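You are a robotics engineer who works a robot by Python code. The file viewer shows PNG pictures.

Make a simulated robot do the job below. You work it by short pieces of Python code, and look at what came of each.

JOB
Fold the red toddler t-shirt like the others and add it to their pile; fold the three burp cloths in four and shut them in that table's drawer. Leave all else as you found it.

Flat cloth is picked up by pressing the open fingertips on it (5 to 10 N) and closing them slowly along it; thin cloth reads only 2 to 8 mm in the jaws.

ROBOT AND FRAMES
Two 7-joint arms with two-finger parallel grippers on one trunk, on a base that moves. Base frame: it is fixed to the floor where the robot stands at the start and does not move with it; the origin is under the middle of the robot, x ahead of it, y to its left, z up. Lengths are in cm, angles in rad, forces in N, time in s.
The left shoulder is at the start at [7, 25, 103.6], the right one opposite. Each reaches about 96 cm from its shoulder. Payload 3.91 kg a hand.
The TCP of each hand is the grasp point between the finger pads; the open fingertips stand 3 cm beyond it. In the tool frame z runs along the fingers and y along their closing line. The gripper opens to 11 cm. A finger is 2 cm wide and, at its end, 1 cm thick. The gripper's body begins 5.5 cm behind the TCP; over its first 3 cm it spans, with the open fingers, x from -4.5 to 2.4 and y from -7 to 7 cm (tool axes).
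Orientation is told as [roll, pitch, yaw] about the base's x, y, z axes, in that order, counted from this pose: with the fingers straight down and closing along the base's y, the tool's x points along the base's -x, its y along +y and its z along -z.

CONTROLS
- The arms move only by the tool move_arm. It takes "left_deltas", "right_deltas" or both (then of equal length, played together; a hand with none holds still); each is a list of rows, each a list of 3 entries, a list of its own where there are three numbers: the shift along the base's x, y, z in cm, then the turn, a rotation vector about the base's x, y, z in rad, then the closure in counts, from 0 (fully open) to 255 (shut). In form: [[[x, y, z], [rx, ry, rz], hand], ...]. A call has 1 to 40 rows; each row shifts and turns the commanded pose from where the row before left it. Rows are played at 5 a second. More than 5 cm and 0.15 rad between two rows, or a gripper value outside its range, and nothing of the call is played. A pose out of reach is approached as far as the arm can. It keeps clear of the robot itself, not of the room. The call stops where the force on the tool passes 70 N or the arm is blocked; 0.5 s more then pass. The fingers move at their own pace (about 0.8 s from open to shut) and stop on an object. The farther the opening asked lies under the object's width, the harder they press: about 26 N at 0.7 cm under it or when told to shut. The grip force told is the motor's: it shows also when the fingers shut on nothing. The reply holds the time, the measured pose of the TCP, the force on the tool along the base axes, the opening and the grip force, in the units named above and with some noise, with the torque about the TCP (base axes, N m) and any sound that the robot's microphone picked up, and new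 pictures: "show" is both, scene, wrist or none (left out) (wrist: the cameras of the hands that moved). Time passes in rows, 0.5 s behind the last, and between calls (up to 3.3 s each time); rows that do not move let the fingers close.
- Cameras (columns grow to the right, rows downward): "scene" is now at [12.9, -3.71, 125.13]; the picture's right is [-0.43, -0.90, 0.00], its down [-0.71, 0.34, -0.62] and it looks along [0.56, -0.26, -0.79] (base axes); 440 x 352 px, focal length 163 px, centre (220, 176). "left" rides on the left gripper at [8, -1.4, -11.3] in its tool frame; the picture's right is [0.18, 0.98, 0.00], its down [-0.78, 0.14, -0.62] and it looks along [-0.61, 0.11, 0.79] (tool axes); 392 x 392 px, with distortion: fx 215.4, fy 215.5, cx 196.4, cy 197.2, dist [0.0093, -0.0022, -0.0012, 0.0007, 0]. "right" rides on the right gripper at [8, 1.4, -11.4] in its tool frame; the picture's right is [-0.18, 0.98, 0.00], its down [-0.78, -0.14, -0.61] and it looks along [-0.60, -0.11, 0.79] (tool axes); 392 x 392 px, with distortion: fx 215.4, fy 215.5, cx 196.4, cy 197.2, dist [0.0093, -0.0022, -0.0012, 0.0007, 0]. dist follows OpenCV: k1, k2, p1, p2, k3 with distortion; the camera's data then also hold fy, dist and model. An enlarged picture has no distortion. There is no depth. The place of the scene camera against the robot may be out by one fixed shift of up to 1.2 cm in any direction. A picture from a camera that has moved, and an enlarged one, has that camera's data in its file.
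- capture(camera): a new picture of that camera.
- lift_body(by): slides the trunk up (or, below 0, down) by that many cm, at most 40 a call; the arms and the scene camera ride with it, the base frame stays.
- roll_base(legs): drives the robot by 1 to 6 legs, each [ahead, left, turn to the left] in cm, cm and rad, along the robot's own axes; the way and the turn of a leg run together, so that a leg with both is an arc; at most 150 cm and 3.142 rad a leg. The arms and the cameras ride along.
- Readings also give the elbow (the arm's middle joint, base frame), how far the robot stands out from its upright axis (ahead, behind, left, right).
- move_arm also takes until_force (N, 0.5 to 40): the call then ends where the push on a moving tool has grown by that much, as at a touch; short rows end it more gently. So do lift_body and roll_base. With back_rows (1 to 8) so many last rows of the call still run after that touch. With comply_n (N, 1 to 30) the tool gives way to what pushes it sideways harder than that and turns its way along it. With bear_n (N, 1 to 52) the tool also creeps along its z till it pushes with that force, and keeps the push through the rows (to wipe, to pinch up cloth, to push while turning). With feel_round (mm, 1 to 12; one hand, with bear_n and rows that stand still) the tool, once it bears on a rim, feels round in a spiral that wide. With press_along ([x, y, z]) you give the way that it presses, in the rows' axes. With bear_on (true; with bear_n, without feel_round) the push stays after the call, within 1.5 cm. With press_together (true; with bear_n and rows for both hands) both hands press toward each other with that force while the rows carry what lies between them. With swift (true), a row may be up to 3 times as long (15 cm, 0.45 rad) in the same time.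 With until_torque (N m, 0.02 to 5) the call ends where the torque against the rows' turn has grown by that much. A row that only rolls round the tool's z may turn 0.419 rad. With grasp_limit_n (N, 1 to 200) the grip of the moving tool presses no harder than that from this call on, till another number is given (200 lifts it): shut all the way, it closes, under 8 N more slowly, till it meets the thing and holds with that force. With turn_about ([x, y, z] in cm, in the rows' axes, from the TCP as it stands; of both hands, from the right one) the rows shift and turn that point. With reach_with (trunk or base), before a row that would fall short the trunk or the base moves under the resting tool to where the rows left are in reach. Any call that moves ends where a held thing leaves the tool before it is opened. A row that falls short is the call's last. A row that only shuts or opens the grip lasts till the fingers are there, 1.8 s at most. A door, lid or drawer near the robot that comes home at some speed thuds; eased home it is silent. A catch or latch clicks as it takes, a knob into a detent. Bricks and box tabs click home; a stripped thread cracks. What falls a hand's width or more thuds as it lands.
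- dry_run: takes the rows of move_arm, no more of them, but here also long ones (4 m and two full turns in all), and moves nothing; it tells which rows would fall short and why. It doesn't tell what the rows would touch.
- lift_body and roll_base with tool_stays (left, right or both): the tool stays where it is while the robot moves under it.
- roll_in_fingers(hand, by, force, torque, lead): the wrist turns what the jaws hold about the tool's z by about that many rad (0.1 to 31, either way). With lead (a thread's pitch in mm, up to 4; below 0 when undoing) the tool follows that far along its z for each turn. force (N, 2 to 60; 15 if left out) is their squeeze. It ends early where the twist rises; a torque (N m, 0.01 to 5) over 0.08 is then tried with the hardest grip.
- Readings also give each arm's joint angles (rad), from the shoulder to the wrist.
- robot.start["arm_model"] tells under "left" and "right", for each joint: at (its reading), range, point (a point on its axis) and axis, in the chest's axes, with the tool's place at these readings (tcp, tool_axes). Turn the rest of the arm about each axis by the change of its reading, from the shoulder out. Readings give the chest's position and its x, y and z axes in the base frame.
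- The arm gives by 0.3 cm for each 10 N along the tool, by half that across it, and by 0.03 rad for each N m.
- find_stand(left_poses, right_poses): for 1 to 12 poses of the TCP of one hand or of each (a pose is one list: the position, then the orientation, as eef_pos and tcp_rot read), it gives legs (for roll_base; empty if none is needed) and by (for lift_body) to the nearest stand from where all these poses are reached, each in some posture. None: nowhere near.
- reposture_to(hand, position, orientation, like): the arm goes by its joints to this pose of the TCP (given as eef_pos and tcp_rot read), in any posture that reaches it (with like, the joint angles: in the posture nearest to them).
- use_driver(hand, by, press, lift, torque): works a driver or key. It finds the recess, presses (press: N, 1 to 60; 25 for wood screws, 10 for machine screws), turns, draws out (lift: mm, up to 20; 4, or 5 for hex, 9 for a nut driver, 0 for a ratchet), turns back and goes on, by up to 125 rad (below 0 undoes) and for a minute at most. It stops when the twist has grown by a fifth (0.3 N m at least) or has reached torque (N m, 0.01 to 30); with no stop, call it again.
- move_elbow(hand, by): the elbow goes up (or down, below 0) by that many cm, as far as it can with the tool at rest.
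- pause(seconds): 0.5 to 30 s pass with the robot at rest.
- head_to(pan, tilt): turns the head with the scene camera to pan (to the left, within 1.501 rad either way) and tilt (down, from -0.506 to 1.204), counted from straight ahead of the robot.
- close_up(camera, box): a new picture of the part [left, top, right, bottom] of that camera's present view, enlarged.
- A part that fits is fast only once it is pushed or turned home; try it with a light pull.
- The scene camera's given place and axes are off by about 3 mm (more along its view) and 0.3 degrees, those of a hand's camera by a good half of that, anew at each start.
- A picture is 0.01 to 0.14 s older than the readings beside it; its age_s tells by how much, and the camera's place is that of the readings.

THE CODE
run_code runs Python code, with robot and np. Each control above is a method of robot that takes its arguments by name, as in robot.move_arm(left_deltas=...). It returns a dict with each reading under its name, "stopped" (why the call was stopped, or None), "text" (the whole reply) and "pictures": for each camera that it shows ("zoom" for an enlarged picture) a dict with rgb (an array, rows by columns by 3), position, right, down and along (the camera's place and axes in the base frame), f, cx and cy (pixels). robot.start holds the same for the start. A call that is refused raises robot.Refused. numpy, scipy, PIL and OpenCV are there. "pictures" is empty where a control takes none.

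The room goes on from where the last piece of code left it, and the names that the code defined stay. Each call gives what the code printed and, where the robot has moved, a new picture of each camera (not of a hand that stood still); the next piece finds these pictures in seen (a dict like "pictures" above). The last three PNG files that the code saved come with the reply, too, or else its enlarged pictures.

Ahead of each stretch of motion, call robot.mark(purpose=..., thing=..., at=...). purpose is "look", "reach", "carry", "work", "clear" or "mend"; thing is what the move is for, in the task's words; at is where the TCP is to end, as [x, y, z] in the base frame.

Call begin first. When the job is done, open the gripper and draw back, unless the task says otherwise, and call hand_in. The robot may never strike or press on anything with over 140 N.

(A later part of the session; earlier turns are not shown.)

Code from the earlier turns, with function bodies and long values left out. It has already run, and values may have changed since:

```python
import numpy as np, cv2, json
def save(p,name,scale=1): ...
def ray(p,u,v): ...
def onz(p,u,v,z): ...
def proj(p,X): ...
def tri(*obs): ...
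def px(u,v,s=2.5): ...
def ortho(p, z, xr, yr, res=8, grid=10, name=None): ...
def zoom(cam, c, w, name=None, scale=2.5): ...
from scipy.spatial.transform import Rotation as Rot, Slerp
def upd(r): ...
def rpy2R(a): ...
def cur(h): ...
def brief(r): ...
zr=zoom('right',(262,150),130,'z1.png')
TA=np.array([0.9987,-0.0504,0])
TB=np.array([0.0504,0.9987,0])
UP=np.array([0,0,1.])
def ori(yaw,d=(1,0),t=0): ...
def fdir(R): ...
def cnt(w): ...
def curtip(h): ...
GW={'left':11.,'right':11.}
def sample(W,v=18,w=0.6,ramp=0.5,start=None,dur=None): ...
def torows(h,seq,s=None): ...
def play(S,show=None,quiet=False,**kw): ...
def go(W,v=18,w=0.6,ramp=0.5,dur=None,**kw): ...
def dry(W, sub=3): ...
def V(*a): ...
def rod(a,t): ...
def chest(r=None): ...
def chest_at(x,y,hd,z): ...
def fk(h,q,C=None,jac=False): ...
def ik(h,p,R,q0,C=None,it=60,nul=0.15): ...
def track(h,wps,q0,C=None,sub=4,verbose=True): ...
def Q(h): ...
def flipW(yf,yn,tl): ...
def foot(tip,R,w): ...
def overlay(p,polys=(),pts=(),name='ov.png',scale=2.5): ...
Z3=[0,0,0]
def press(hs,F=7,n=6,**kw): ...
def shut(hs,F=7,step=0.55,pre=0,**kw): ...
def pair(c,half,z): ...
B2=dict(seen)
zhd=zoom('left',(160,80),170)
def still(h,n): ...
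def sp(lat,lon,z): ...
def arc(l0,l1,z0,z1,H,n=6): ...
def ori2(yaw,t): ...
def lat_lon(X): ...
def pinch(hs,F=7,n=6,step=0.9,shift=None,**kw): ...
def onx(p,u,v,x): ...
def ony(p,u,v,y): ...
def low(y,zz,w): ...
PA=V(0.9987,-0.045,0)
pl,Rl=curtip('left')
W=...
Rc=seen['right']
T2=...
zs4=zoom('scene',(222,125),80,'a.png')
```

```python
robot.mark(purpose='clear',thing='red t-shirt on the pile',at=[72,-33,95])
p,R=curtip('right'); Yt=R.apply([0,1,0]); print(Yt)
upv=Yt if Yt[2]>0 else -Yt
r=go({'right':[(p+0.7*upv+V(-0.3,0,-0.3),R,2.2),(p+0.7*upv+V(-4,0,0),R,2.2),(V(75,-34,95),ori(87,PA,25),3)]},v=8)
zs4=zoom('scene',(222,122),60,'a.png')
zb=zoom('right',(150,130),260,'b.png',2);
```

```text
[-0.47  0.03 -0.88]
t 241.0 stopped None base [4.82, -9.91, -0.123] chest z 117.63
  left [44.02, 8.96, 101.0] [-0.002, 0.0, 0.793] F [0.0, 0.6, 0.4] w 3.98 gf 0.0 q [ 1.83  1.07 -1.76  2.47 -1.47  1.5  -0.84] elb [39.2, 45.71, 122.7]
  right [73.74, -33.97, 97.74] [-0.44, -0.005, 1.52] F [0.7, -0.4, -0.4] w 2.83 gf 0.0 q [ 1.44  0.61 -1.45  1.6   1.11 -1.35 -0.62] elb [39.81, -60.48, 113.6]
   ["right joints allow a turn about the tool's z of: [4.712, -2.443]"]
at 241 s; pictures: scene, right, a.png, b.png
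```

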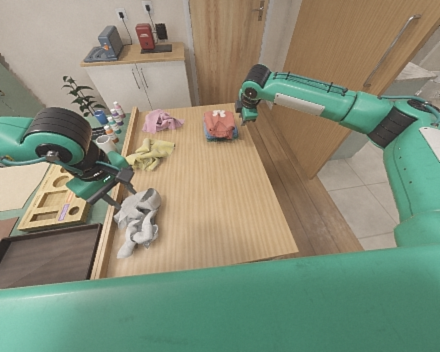

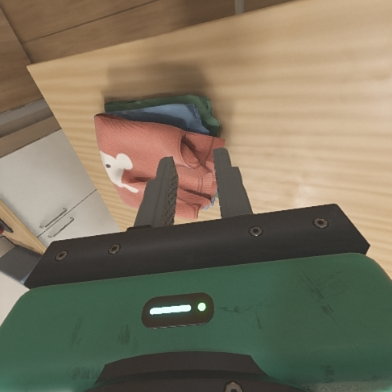

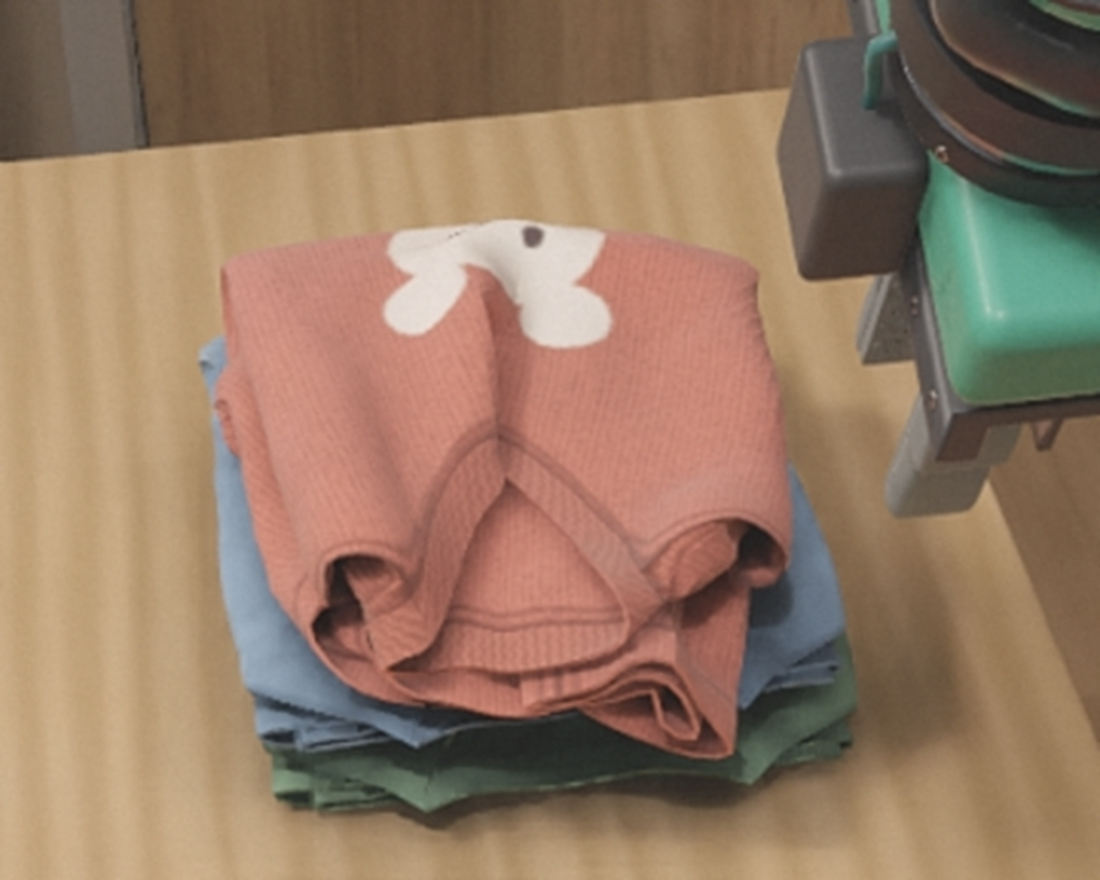

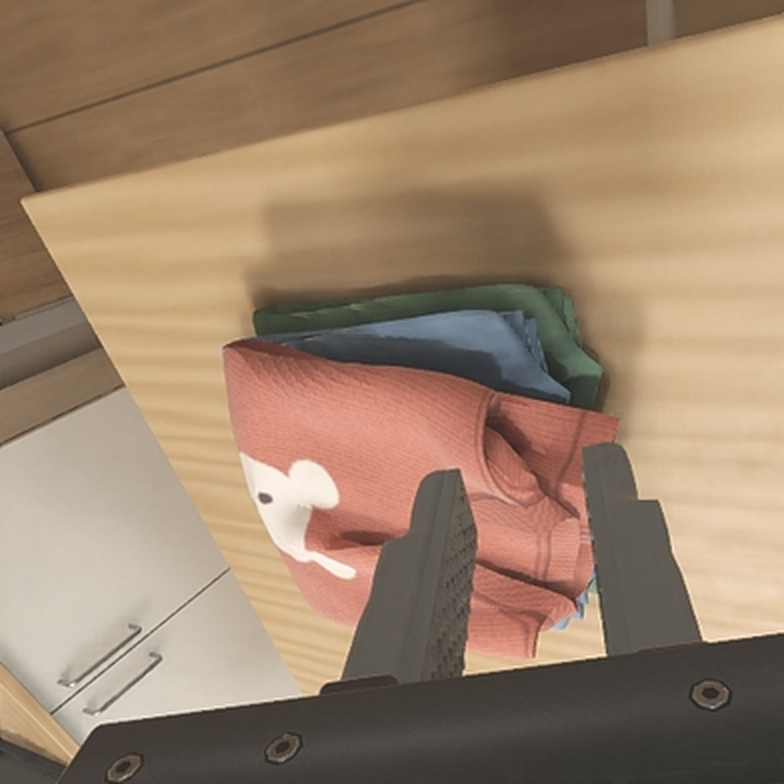

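```python
for n_,a,b in [('eye',(533,236),(264,497)),('farR',(757,270),(226,347)),('shR',(787,560),(493,393)),('hemR',(732,757),(620,416)),('shL',(325,560),(536,657)),('earR',(567,315),(315,485)),('earL',(412,310),(338,568)),('colR',(628,640),(578,520)),('blue sh R',(845,632),(495,311)),('green col',(752,783),(603,375))]:
    print(n_,tri((zs4,*px(*a)),(zb,*px(*b,2))))
```

```text
eye (array([ 94.01, -29.51,  88.67]), [0.05, 0.05])
farR (array([ 93.65, -36.2 ,  86.91]), [0.1, 0.1])
shR (array([ 80.58, -33.45,  86.95]), [0.07, 0.07])
hemR (array([ 76.89, -31.04,  83.83]), [0.19, 0.19])
shL (array([ 81.14, -21.06,  88.58]), [0.01, 0.01])
earR (array([ 91.03, -29.84,  87.99]), [0.02, 0.02])
earL (array([ 91.35, -25.42,  88.63]), [0.07, 0.07])
colR (array([ 77.84, -28.33,  87.47]), [0.13, 0.13])
blue sh R (array([ 81.55, -35.57,  83.52]), [0.24, 0.24])
green col (array([ 78.18, -32.02,  81.66]), [0.29, 0.29])
at 241 s; pictures: none, as the robot has not moved
```

```python
robot.mark(purpose='work',thing='smooth the red t-shirt on the pile',at=[82.5,-27.1,89])
Rs=ori2(-3,25)
r=go({'right':[(V(80,-29,93),ori2(35,25),2.6),(V(83.6,-27.1,90),Rs,2.6),(V(83.8,-27.1,87.0),Rs,2.6)]},v=10,w=0.7,quiet=True)
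r=press(['right'],F=5,n=10,press_along=[0,0,-1])
zoom('right',(196,140),260,'b.png',2);
```

```text
t 246.8 stopped None base [4.82, -9.91, -0.123] chest z 117.69
  left [44.01, 9.02, 100.99] [-0.002, 0.0, 0.793] F [0.1, 0.4, 0.7] w 3.98 gf 0.1 q [ 1.83  1.07 -1.76  2.47 -1.47  1.5  -0.84] elb [39.2, 45.71, 122.7]
  right [82.61, -26.94, 88.05] [0.005, -0.435, -0.051] F [0.9, -0.1, 3.3] w 2.53 gf 0.1 q [ 1.26  0.28 -1.33  1.14  0.93 -1.25  0.8 ] elb [44.7, -49.0, 106.1]
   ["right joints allow a turn about the tool's z of: [2.793, -3.84]"]
at 247 s; pictures: scene, right, b.png
```

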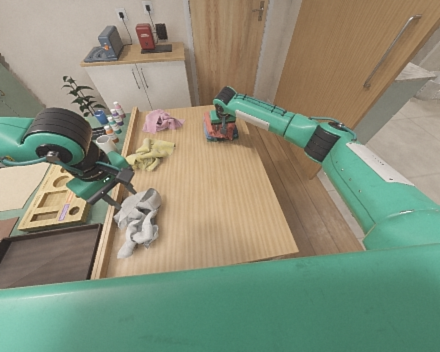

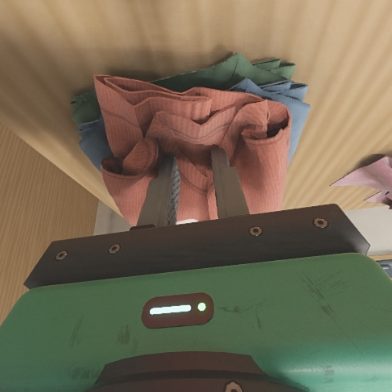

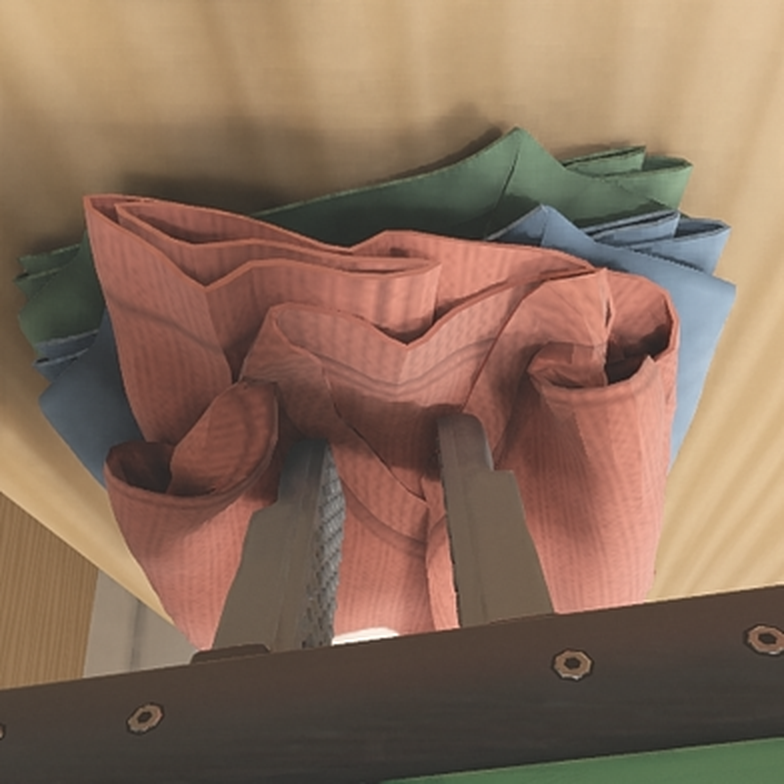

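```python
p,R=curtip('right')
r=go({'right':[(p+0.5*UP,R,3.0),(p+0.7*UP,R,6),(p+0.9*UP,R,9.3)]},dur=2.4,ramp=0.2)
zoom('right',(196,140),260,'b.png',2);
```

```text
t 249.3 stopped None base [4.82, -9.91, -0.123] chest z 117.68
  left [44.03, 9.01, 100.98] [-0.002, 0.0, 0.793] F [0.0, 0.3, 0.6] w 3.98 gf 0.0 q [ 1.83  1.07 -1.76  2.47 -1.47  1.5  -0.84] elb [39.2, 45.71, 122.7]
  right [82.58, -26.91, 88.77] [0.004, -0.433, -0.049] F [0.5, -0.3, 0.0] w 9.29 gf 0.0 q [ 1.26  0.28 -1.33  1.15  0.93 -1.27  0.8 ] elb [44.71, -49.09, 106.39]
   ["right joints allow a turn about the tool's z of: [2.793, -3.84]"]
at 249 s; pictures: scene, right, b.png
```

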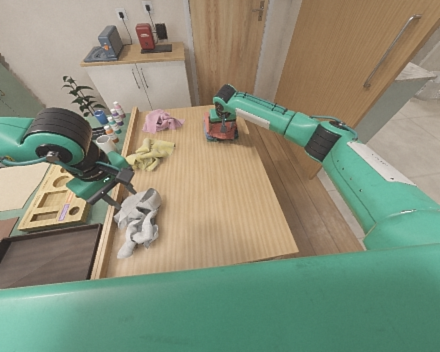

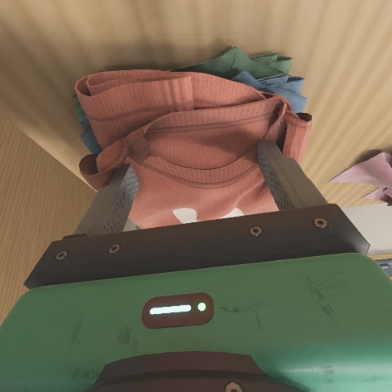

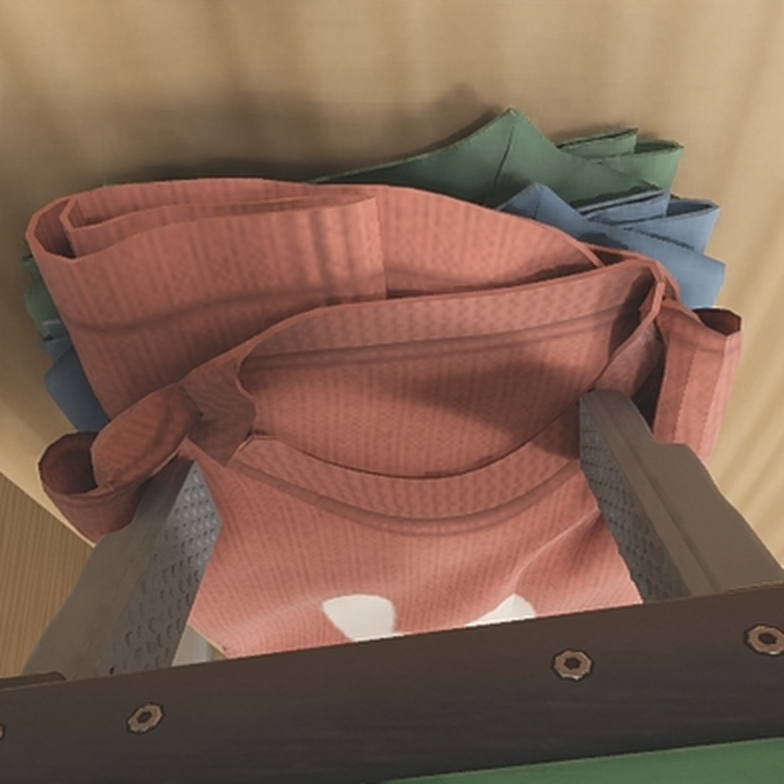

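```python
z0=zoom('right',(196,140),260)
h0=[onz(z0,*px(*uv,2),zz) for uv,zz in[((377,196),85.2),((450,303),86)]]; print(h0)
p,R=curtip('right')
r=go({'right':[(p+V(-0.3,0,-0.25),R,9.3),(p+V(-2.3,0.1,-0.3),R,9.3)]},v=2.5)
z1=zoom('right',(196,140),260,'b.png',2);
overlay(z1,pts=h0,name='b.png',scale=2)
```

```text
[array([ 77.47, -25.77,  85.2 ]), array([ 79.3 , -24.88,  86.  ])]
t 251.3 stopped None base [4.82, -9.91, -0.123] chest z 117.68
  left [44.03, 9.0, 100.98] [-0.002, 0.0, 0.793] F [-0.1, 0.3, 0.6] w 3.98 gf 0.1 q [ 1.83  1.07 -1.76  2.47 -1.47  1.5  -0.84] elb [39.2, 45.71, 122.7]
  right [80.27, -26.78, 88.48] [0.002, -0.433, -0.049] F [1.2, 0.0, -0.1] w 9.29 gf 0.1 q [ 1.24  0.33 -1.33  1.25  0.91 -1.3   0.85] elb [43.91, -50.7, 105.8]
   ["right joints allow a turn about the tool's z of: [2.793, -4.014]"]
at 252 s; pictures: scene, right, b.png
```

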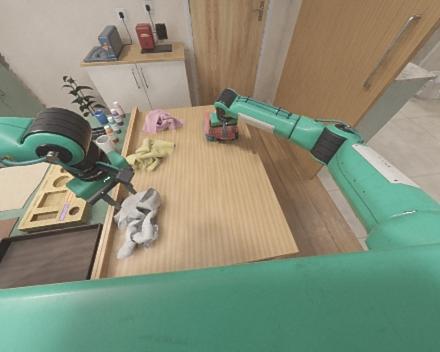

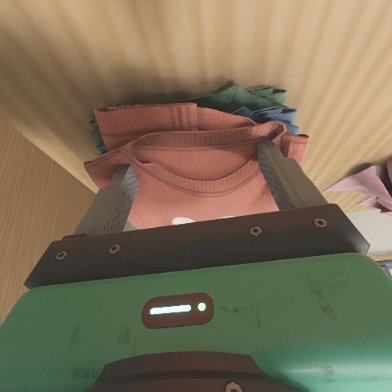

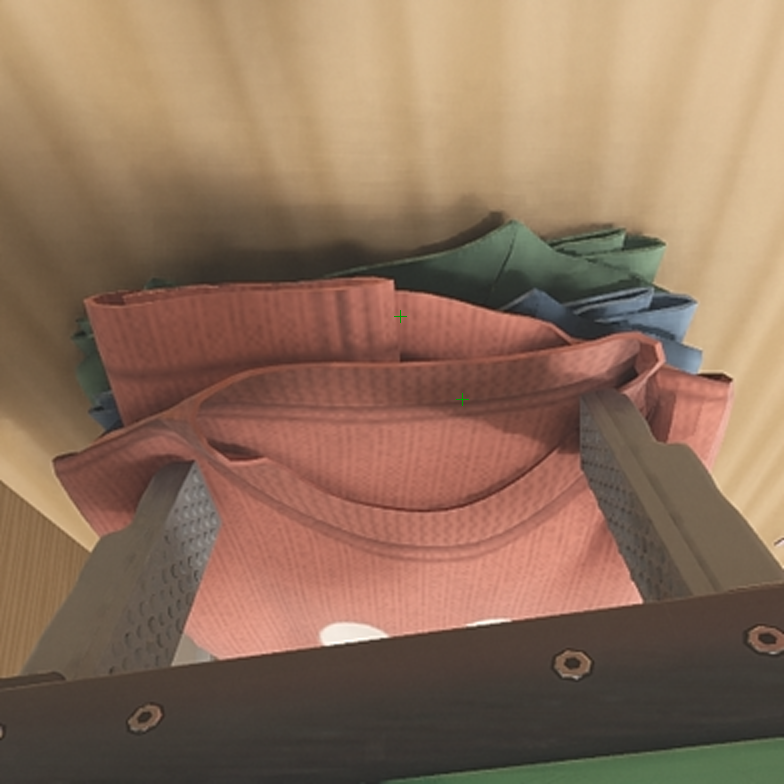

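```python
p,R=curtip('right')
robot.mark(purpose='clear',thing='red t-shirt on the pile',at=[78,-38,98])
r=go({'right':[(p+V(0,0,3.5),R,9.3),(V(82,-38,95),ori2(20,20),8)]},v=12)
zs4=zoom('scene',(222,122),60,'a.png')
zb=zoom('right',(250,130),260,'b.png',2);
```

```text
t 254.3 stopped None base [4.82, -9.91, -0.123] chest z 117.69
  left [44.03, 8.96, 100.99] [0.0, 0.0, 0.793] F [-0.3, 0.2, 0.6] w 3.98 gf 0.1 q [ 1.83  1.07 -1.76  2.47 -1.47  1.49 -0.84] elb [39.2, 45.71, 122.7]
  right [81.06, -38.42, 97.82] [0.003, -0.353, 0.344] F [0.2, 0.1, -0.3] w 7.89 gf 0.0 q [ 1.35  0.51 -1.21  1.2   1.24 -1.38  0.18] elb [41.7, -57.2, 110.59]
   ["right joints allow a turn about the tool's z of: [2.967, -3.142]"]
at 254 s; pictures: scene, right, a.png, b.png
```

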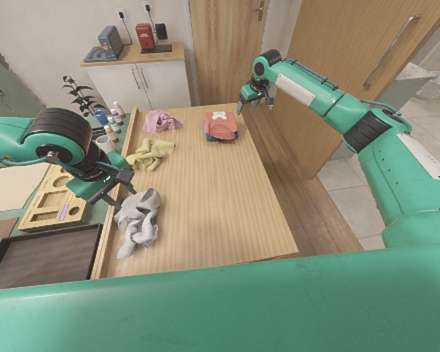

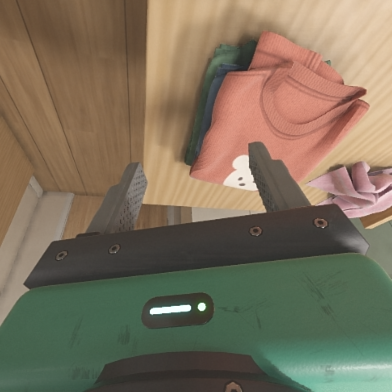

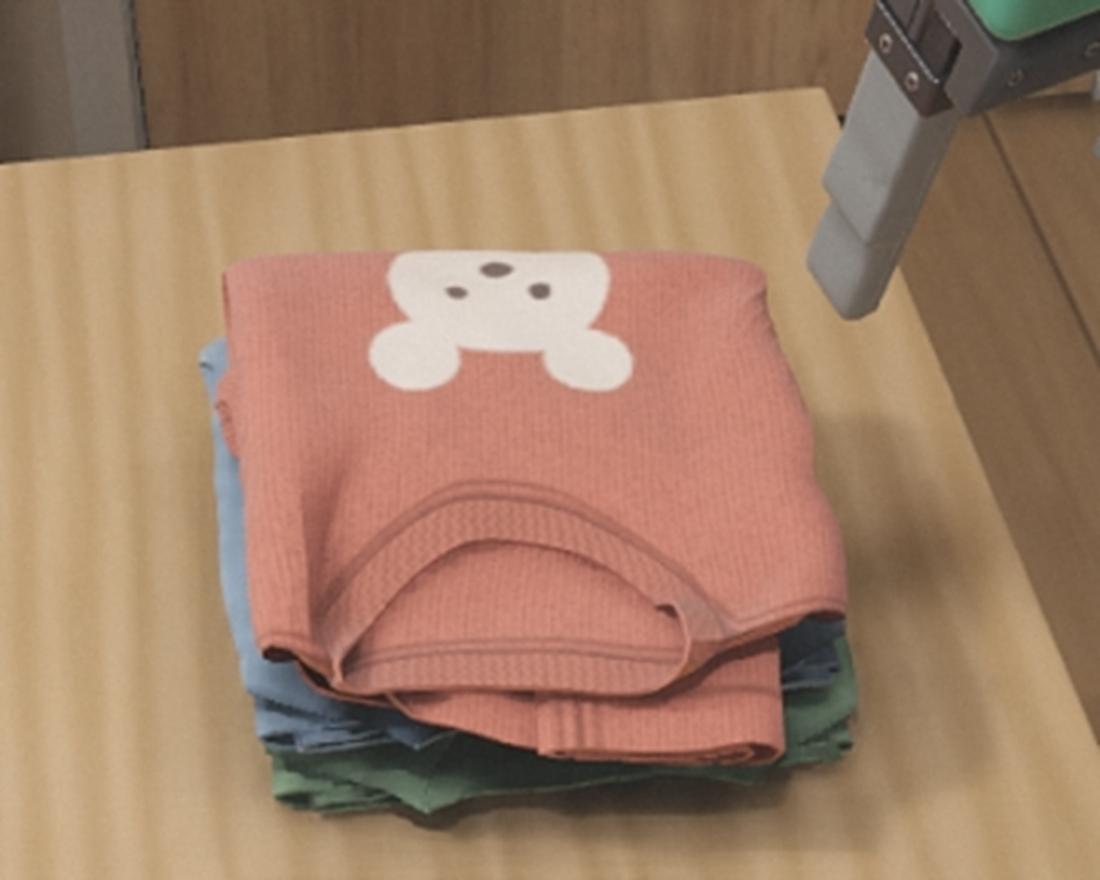

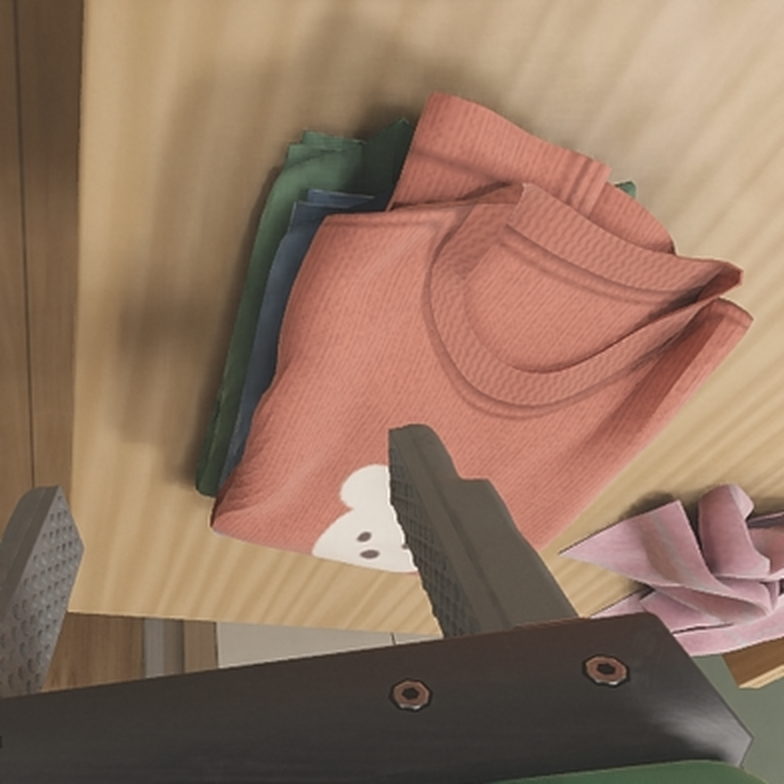

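```python
for n_,a,b in [('eye',(540,291),(364,537)),('nose',(496,269),(369,554)),('farR',(765,280),(213,525)),('shR',(845,614),(327,214)),('hemR',(783,755),(435,95)),('shL',(262,650),(752,320)),('colL',(338,682),(742,272)),('green col',(430,812),(633,182))]:
    print(n_,tri((zs4,*px(*a)),(zb,*px(*b,2))))
zw=zoom('scene',(138,222),90,'a.png')
zwl=zoom('left',(205,120),190,'b.png')
zy=zoom('scene',(152,140),80,'c.png')
```

```text
eye (array([ 92.58, -29.42,  87.78]), [0.04, 0.04])
nose (array([ 94.27, -28.49,  87.51]), [0.06, 0.06])
farR (array([ 93.38, -36.37,  86.79]), [0.1, 0.1])
shR (array([ 79.6 , -34.93,  85.67]), [0.02, 0.02])
hemR (array([ 76.66, -32.39,  83.87]), [0.17, 0.17])
shL (array([ 80.53, -19.13,  86.56]), [0.02, 0.02])
colL (array([ 79.07, -20.89,  86.39]), [0.03, 0.03])
green col (array([ 78.79, -23.14,  81.7 ]), [0.1, 0.1])
at 254 s; pictures: a.png, b.png, c.png
```

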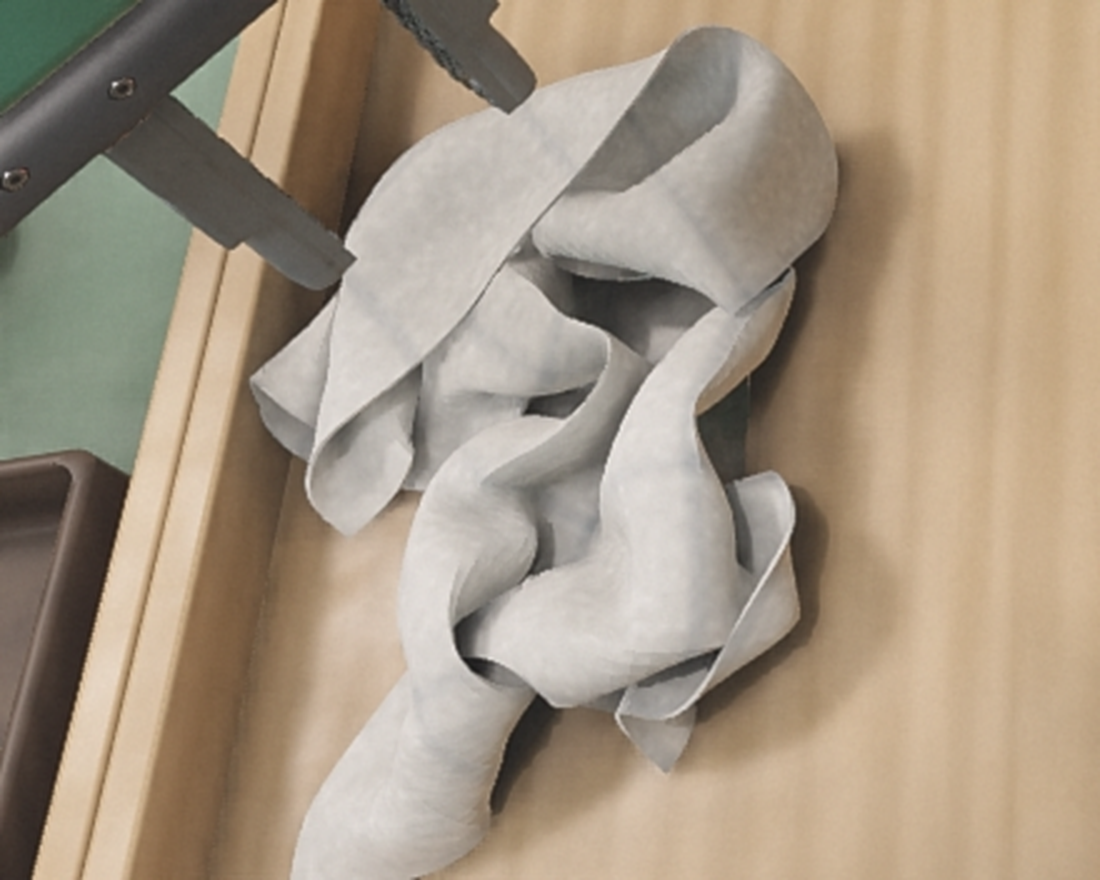

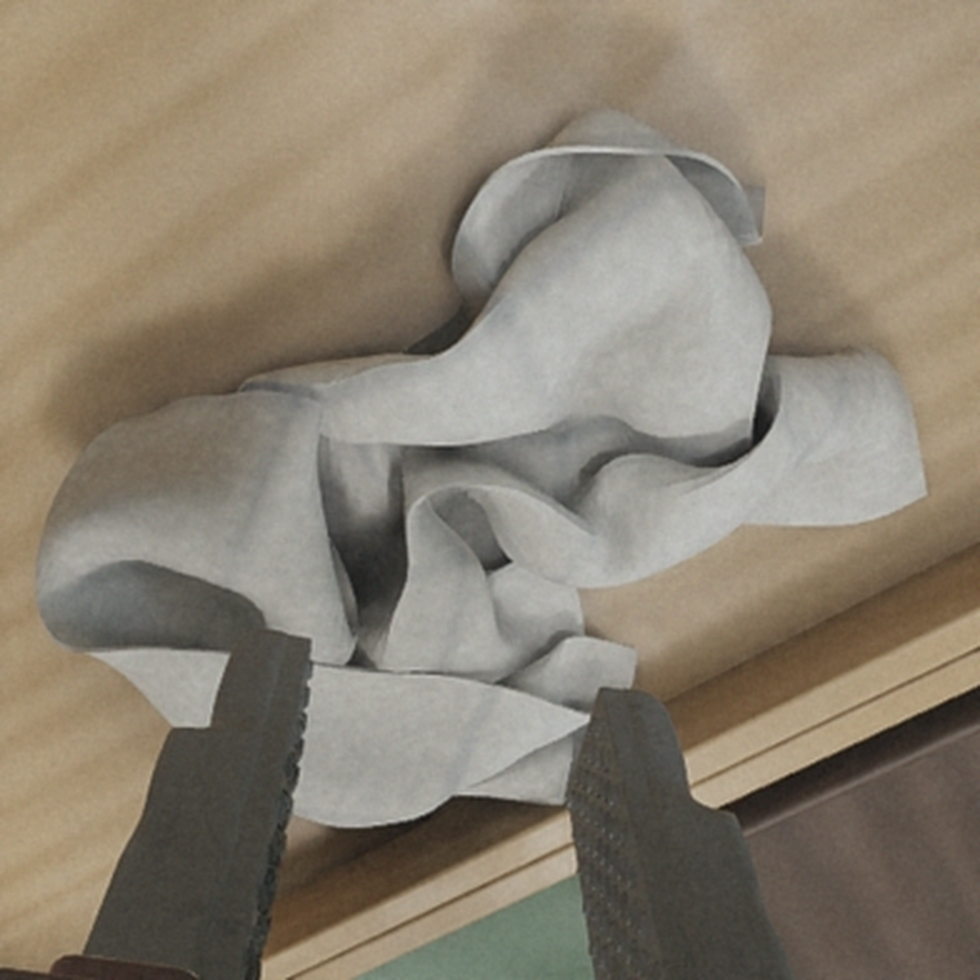

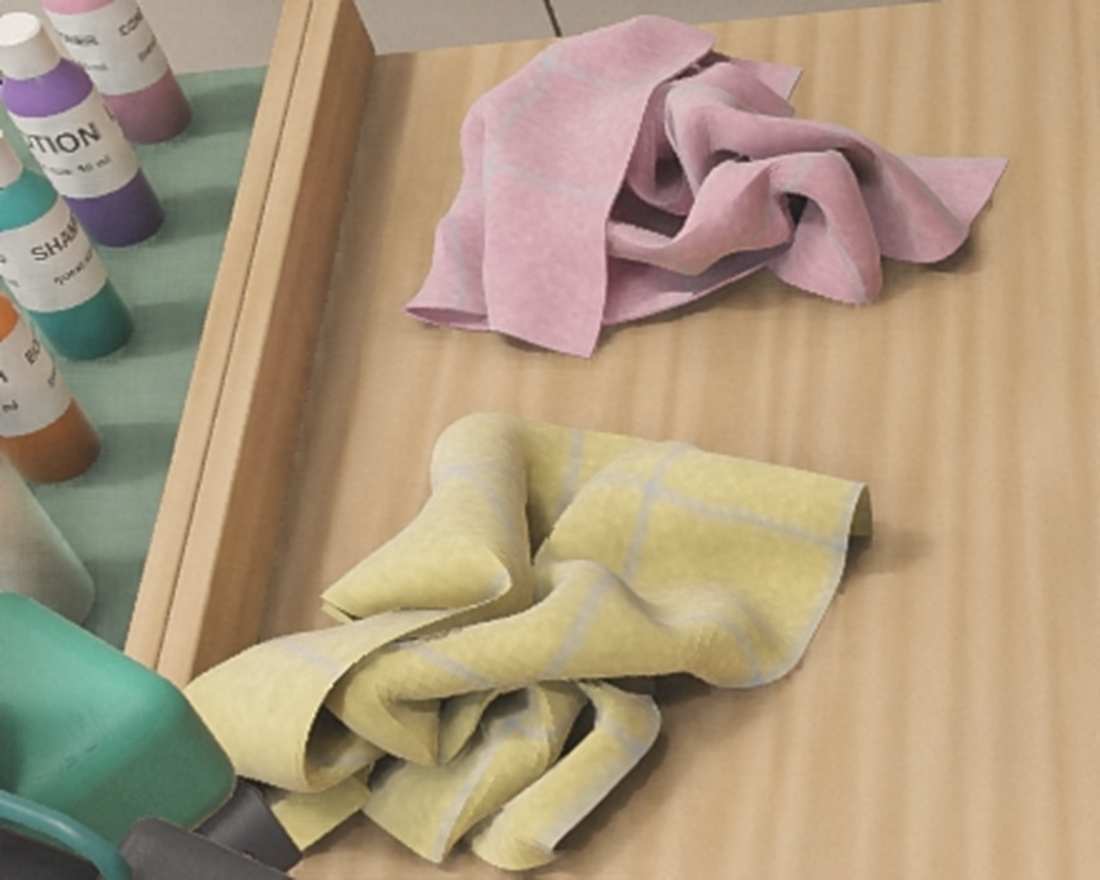

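```python
Lb=B2['left']
hn=tri((zr,*px(447,352)),(Lb,226,32)); hf=tri((zr,*px(478,733)),(Lb,94,70))
print(hn,hf,tri((zr,*px(548,320)),(Lb,231,65)),tri((zr,*px(563,720)),(Lb,104,97)))
HC=(hn[0]+hf[0])/2; print(HC)
save(zhd,'a.png',2)
def hori(az,down):   # fingers point to azimuth az (deg), 'down' below level, closing upright
    d=V(np.cos(np.radians(az)),np.sin(np.radians(az)),0); return ori(az+90,d,90-down)
def hori2(az,down):
    d=V(np.cos(np.radians(az)),np.sin(np.radians(az)),0); return ori(az-90,d,90-down)
for f in (hori,hori2):
    R_=f(60,15); print('camera side',R_.apply([-1,0,0]))
```

```text
(array([ 59.7 , -43.51,  71.37]), [0.14, 0.14]) (array([ 76.24, -44.39,  72.5 ]), [0.07, 0.07]) (array([ 59.59, -39.79,  71.21]), [0.16, 0.16]) (array([ 77.95, -40.41,  70.68]), [0.02, 0.02])
[ 67.97 -43.95  71.94]
camera side [ 0.87 -0.5   0.  ]
camera side [-0.87  0.5  -0.  ]
at 254 s; pictures: a.png
```

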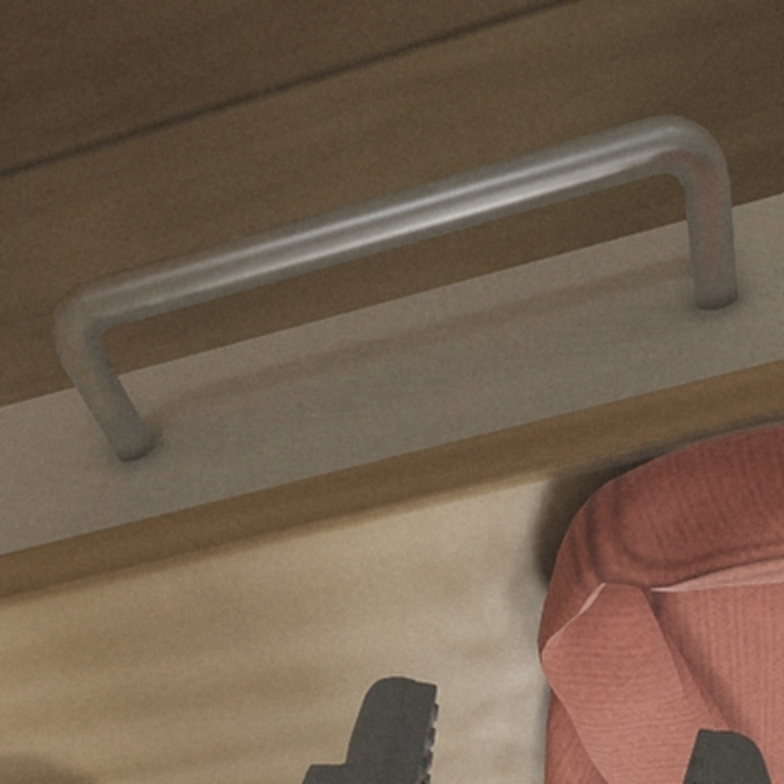

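```python
HC=V(67.5,-44.0,71.6)
Rh=hori(58,15); fh=fdir(Rh)
W=[(V(74,-54,86),ori(80,(0.6,0.8),45),5),(HC-4*fh,Rh,5)]
pull=[(HC+1.8*fh,Rh,5),(HC-17*TB+1.8*fdir(hori(42,15)),hori(42,15),0),(HC-34*TB+1.8*fdir(hori(20,15)),hori(20,15),0)]
dry({'right':W+pull})
track('right',[curtip('right')]+W+pull,Q('right'));
```

```text
right hand would fall short: row 6, 7, 8, 9, 10, 11, 12, 13, 14, 15 (row 6: joint 7 at its end (1 is at the shoulder); short by 1.6 cm and 0.122 rad; another posture of the arm reaches the last pose; with reach_with the robot looks for a place from which the rows are in reach)
right [ 82.03 -38.06  95.  ] q [ 1.39  0.51 -1.3   1.18  1.3  -1.33  0.18] err 0.0 0.00 elbow [ 42. -57. 112.]
right [ 74. -54.  86.] q [ 0.97  0.89 -0.98  1.2   1.85 -1.05 -1.51] err 0.0 0.00 elbow [ 28. -68. 104.]
right [ 65.45 -47.28  72.64] q [ 0.3   0.37  0.11  1.14  1.64 -1.37 -2.98] err 0.0 0.18 elbow [ 20. -52.  83.]
right [ 68.42 -42.53  71.13] q [ 0.35  0.29  0.07  1.08  1.58 -1.31 -2.98] err 0.0 0.20 elbow [ 23. -49.  83.]
right [ 67.94 -59.81  71.13] q [ 0.39  0.4   0.3   0.91  1.58 -1.3  -2.98] err 0.0 0.26 elbow [ 23. -53.  85.]
right [ 67.42 -77.36  71.13] q [ 0.51  0.52  0.48  0.6   1.57 -1.15 -2.98] err 0.0 0.35 elbow [ 24. -58.  89.]
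at 254 s; pictures: scene
```

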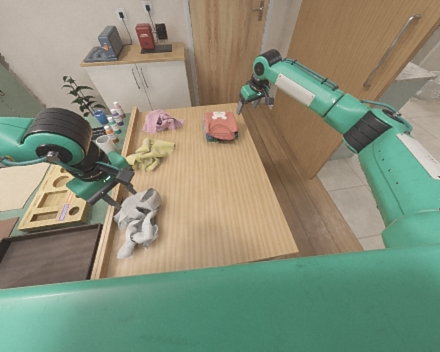

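```python
def hbar(tau,lam): return Rot.from_rotvec(np.radians(tau)*TA)*ori2(-2.9,lam)
HC=V(65.5,-43.9,71.6)
Rh=hbar(58,20); fh=fdir(Rh)
W=[(V(73,-52,86),hbar(35,20),4),(HC-4.5*fh,Rh,3.4)]
pull=[(HC+1.3*fh,Rh,3.4)]+[(HC-d*TB+1.3*fdir(hbar(t,l)),hbar(t,l),0) for d,t,l in[(8,56,20),(20,42,22),(34,28,25)]]
dry({'right':W+pull})
track('right',[curtip('right')]+W+pull,Q('right'));
robot.mark(purpose='reach',thing='drawer handle',at=(HC-1.7*fh).tolist())
r=go({'right':W},v=14)
pr_=robot.capture(camera='right')['pictures']['right']
overlay(pr_,[[V(59.6,-43.6,71.6),V(77,-44.4,71.6)]],[HC],name='a.png')
```

```text
every row is in reach
right [ 82.03 -38.06  95.  ] q [ 1.39  0.51 -1.3   1.18  1.3  -1.33  0.18] err 0.0 0.00 elbow [ 42. -57. 112.]
right [ 73. -52.  86.] q [ 1.    0.89 -1.02  1.27  1.75 -1.09  0.19] err 0.0 0.00 elbow [ 28. -68. 104.]
right [ 63.78 -47.4   73.84] q [ 0.45  0.82 -0.62  1.29  2.02 -1.03 -0.13] err 0.0 0.00 elbow [ 19. -65.  93.]
right [ 66.   -42.89  70.95] q [ 0.43  0.64 -0.49  1.23  1.81 -1.07 -0.09] err 0.0 0.00 elbow [ 21. -60.  89.]
right [ 65.59 -50.9   70.92] q [ 0.44  0.65 -0.36  1.09  1.78 -1.23 -0.2 ] err 0.0 0.00 elbow [ 22. -61.  90.]
right [ 65.02 -63.09  70.7 ] q [ 0.52  0.75 -0.36  0.96  1.65 -1.26 -0.31] err 0.0 0.00 elbow [ 22. -64.  93.]
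right [ 64.36 -77.33  70.56] q [ 0.7   0.8  -0.39  0.62  1.54 -1.25 -0.59] err 0.0 0.00 elbow [ 25. -65.  97.]
t 257.8 stopped None base [4.82, -9.91, -0.123] chest z 117.78
  left [44.01, 8.87, 101.0] [0.0, 0.0, 0.793] F [0.0, 0.3, 0.3] w 3.98 gf 0.1 q [ 1.83  1.07 -1.76  2.47 -1.47  1.49 -0.84] elb [39.3, 45.69, 122.81]
  right [62.62, -49.79, 75.27] [1.042, -0.182, -0.353] F [1.6, 0.0, -2.3] w 3.43 gf 0.1 q [ 0.52  0.88 -0.77  1.3   2.13 -0.95 -0.17] elb [19.62, -66.8, 95.42]
   ["right joints allow a turn about the tool's z of: [3.491, -2.967]"]
at 258 s; pictures: scene, right, a.png
```

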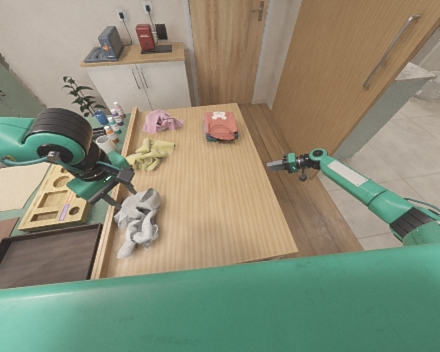

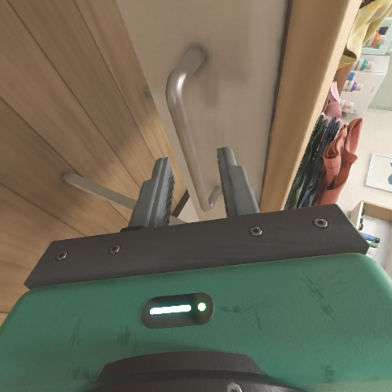

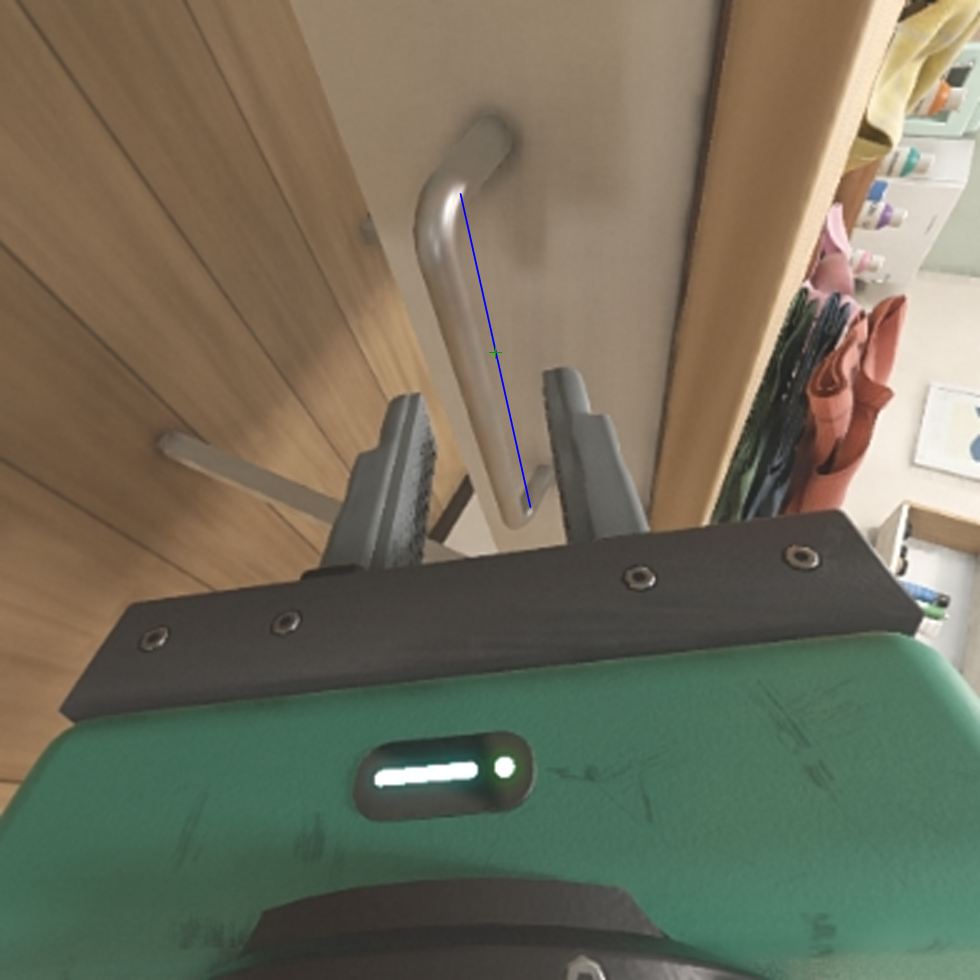

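```python
def plane(p,a,b):
    o,d1=ray(p,*a); _,d2=ray(p,*b); n=np.cross(d1,d2); n/=np.linalg.norm(n); return n,n@o
PL=[plane(pr_,px(437,255),px(511,508)),plane(zr,px(441,400),px(469,700)),plane(zhd,px(130,290,2),px(630,143,2))]
def barat(x):
    A=np.array([n[1:] for n,c in PL]); b=np.array([c-n[0]*x for n,c in PL]); w=np.array([2,1,1.]); s=np.linalg.lstsq(A*w[:,None],b*w,rcond=None)[0]; return V(x,*s),A@s-b
print(barat(61),barat(65.5),barat(75))
HC=barat(65.5)[0]
r=go({'right':[(HC+1.3*fh,Rh,3.4)]},v=6,until_force=8)
```

```text
(array([ 61.  , -43.75,  70.25]), array([-0.01, -0.11, -0.13])) (array([ 65.5 , -43.87,  70.19]), array([-0.  , -0.07, -0.09])) (array([ 75.  , -44.12,  70.06]), array([0.  , 0.01, 0.01]))
t 261.1 stopped None base [4.82, -9.91, -0.123] chest z 117.78
  left [44.0, 8.89, 101.01] [0.0, 0.0, 0.793] F [-0.1, 0.4, 0.4] w 3.98 gf 0.1 q [ 1.83  1.07 -1.76  2.47 -1.47  1.49 -0.84] elb [39.3, 45.69, 122.81]
  right [64.8, -45.18, 71.05] [1.04, -0.18, -0.353] F [1.8, -0.2, -2.4] w 3.43 gf 0.0 q [ 0.53  0.75 -0.8   1.2   2.07 -0.91 -0.18] elb [22.31, -63.32, 92.39]
   ["right joints allow a turn about the tool's z of: [3.491, -2.793]"]
at 261 s; pictures: scene, right
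```

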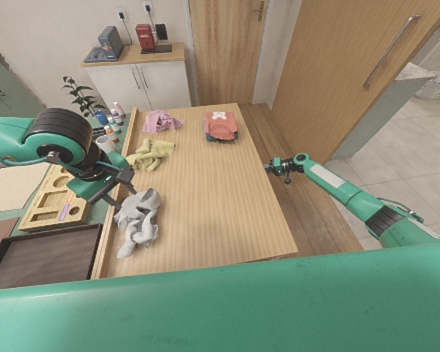

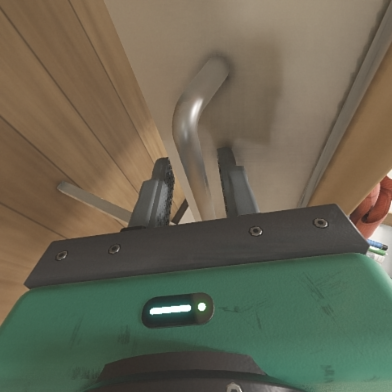

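```python
r=upd(robot.move_arm(right_deltas=[[Z3,Z3,255]]*2)); GW['right']=0; brief(r)
robot.mark(purpose='work',thing='pull the drawer open',at=(HC-18*TB).tolist())
def hp(d,t,l): return (HC-d*TB+1.3*fdir(hbar(t,l)),hbar(t,l),0)
r=go({'right':[hp(4,58,20),hp(18,48,22)]},v=9,ramp=0.8)
zoom('scene',(280,170),150,'a.png');
```

```text
t 261.9 stopped None base [4.82, -9.9, -0.123] chest z 117.79
  left [44.02, 8.95, 100.99] [0.0, 0.0, 0.793] F [0.1, 0.4, 0.4] w 3.98 gf 0.1 q [ 1.83  1.07 -1.76  2.47 -1.47  1.49 -0.84] elb [39.3, 45.69, 122.81]
  right [64.85, -45.05, 71.36] [1.043, -0.183, -0.344] F [1.2, 1.6, 2.9] w 1.17 gf 25.6 q [ 0.54  0.74 -0.8   1.2   2.07 -0.92 -0.19] elb [22.4, -63.31, 92.5]
   ["right joints allow a turn about the tool's z of: [3.491, -2.793]"]
t 265.1 stopped None base [4.82, -9.91, -0.123] chest z 117.74
  left [43.99, 8.97, 101.02] [-0.002, 0.0, 0.793] F [-0.1, 0.5, 0.5] w 3.98 gf 0.0 q [ 1.83  1.07 -1.76  2.47 -1.47  1.49 -0.84] elb [39.31, 45.59, 122.71]
  right [63.92, -62.98, 71.45] [0.88, -0.26, -0.344] F [-0.4, 3.7, 8.5] w 1.2 gf 25.6 q [ 0.62  0.85 -0.76  0.91  2.09 -1.11 -0.41] elb [22.49, -66.29, 96.29]
   ["right joints allow a turn about the tool's z of: [3.491, -2.618]"]
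at 265 s; pictures: scene, right, a.png
```

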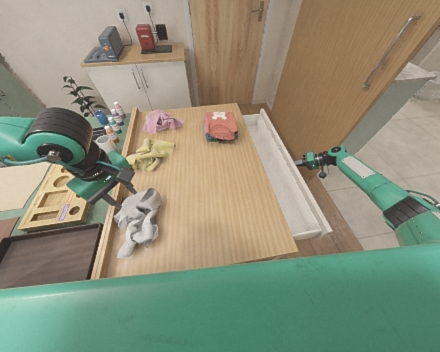

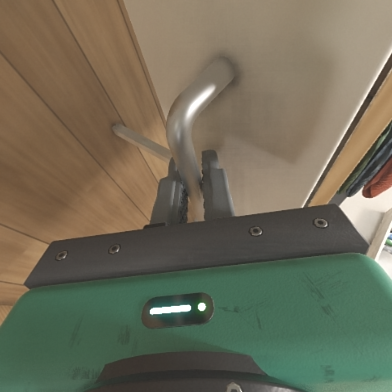

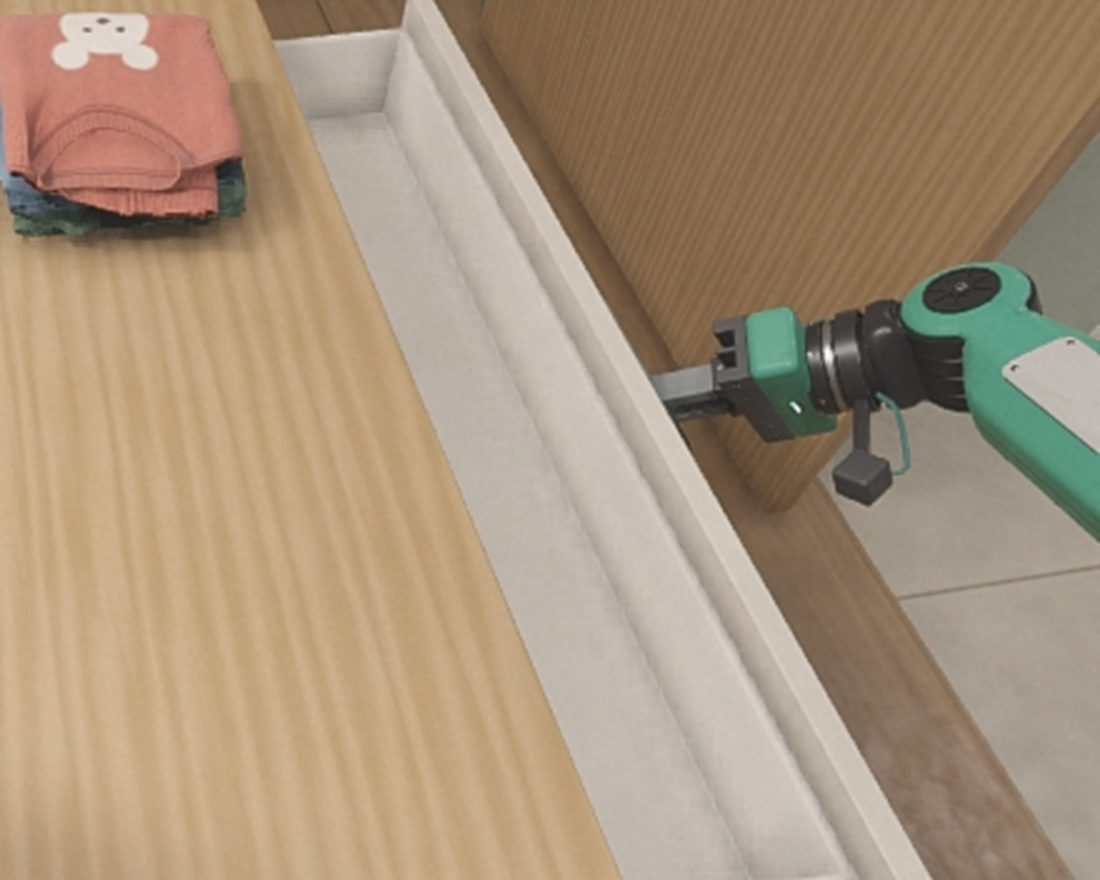

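```python
r=upd(robot.lift_body(by=-9,tool_stays='right')); brief(r)
HC=HC+0.35*UP
W=[hp(36,38,27)]
dry({'right':W})
robot.mark(purpose='work',thing='pull the drawer open',at=(HC-36*TB).tolist())
r=go({'right':W},v=9,until_force=15)
zd=zoom('scene',(300,190),200,'a.png');
```

```text
t 266.9 stopped None base [4.82, -9.9, -0.123] chest z 108.71
  left [43.96, 8.96, 92.04] [0.0, 0.0, 0.793] F [-0.2, 0.3, 0.4] w 3.98 gf 0.1 q [ 1.83  1.06 -1.76  2.47 -1.47  1.5  -0.84] elb [39.3, 45.62, 113.69]
  right [63.91, -63.01, 71.52] [0.876, -0.26, -0.342] F [-0.8, 3.6, 8.1] w 1.2 gf 25.8 q [ 0.66  0.99 -0.77  1.14  2.09 -1.11 -0.22] elb [20.3, -69.58, 91.4]
every row is in reach
t 274.5 stopped None base [4.82, -9.9, -0.123] chest z 108.78
  left [44.0, 8.92, 92.02] [0.0, 0.0, 0.793] F [-0.4, 0.3, 0.4] w 3.98 gf 0.1 q [ 1.83  1.07 -1.76  2.47 -1.47  1.49 -0.84] elb [39.2, 45.71, 113.69]
  right [62.93, -80.77, 71.43] [0.724, -0.365, -0.349] F [3.0, 2.8, 4.2] w 1.2 gf 25.8 q [ 0.87  0.92 -0.72  0.55  1.96 -1.34 -0.6 ] elb [25.3, -68.5, 93.49]
   ["right joints allow a turn about the tool's z of: [3.665, -2.443]"]
at 275 s; pictures: scene, right, left, a.png
```

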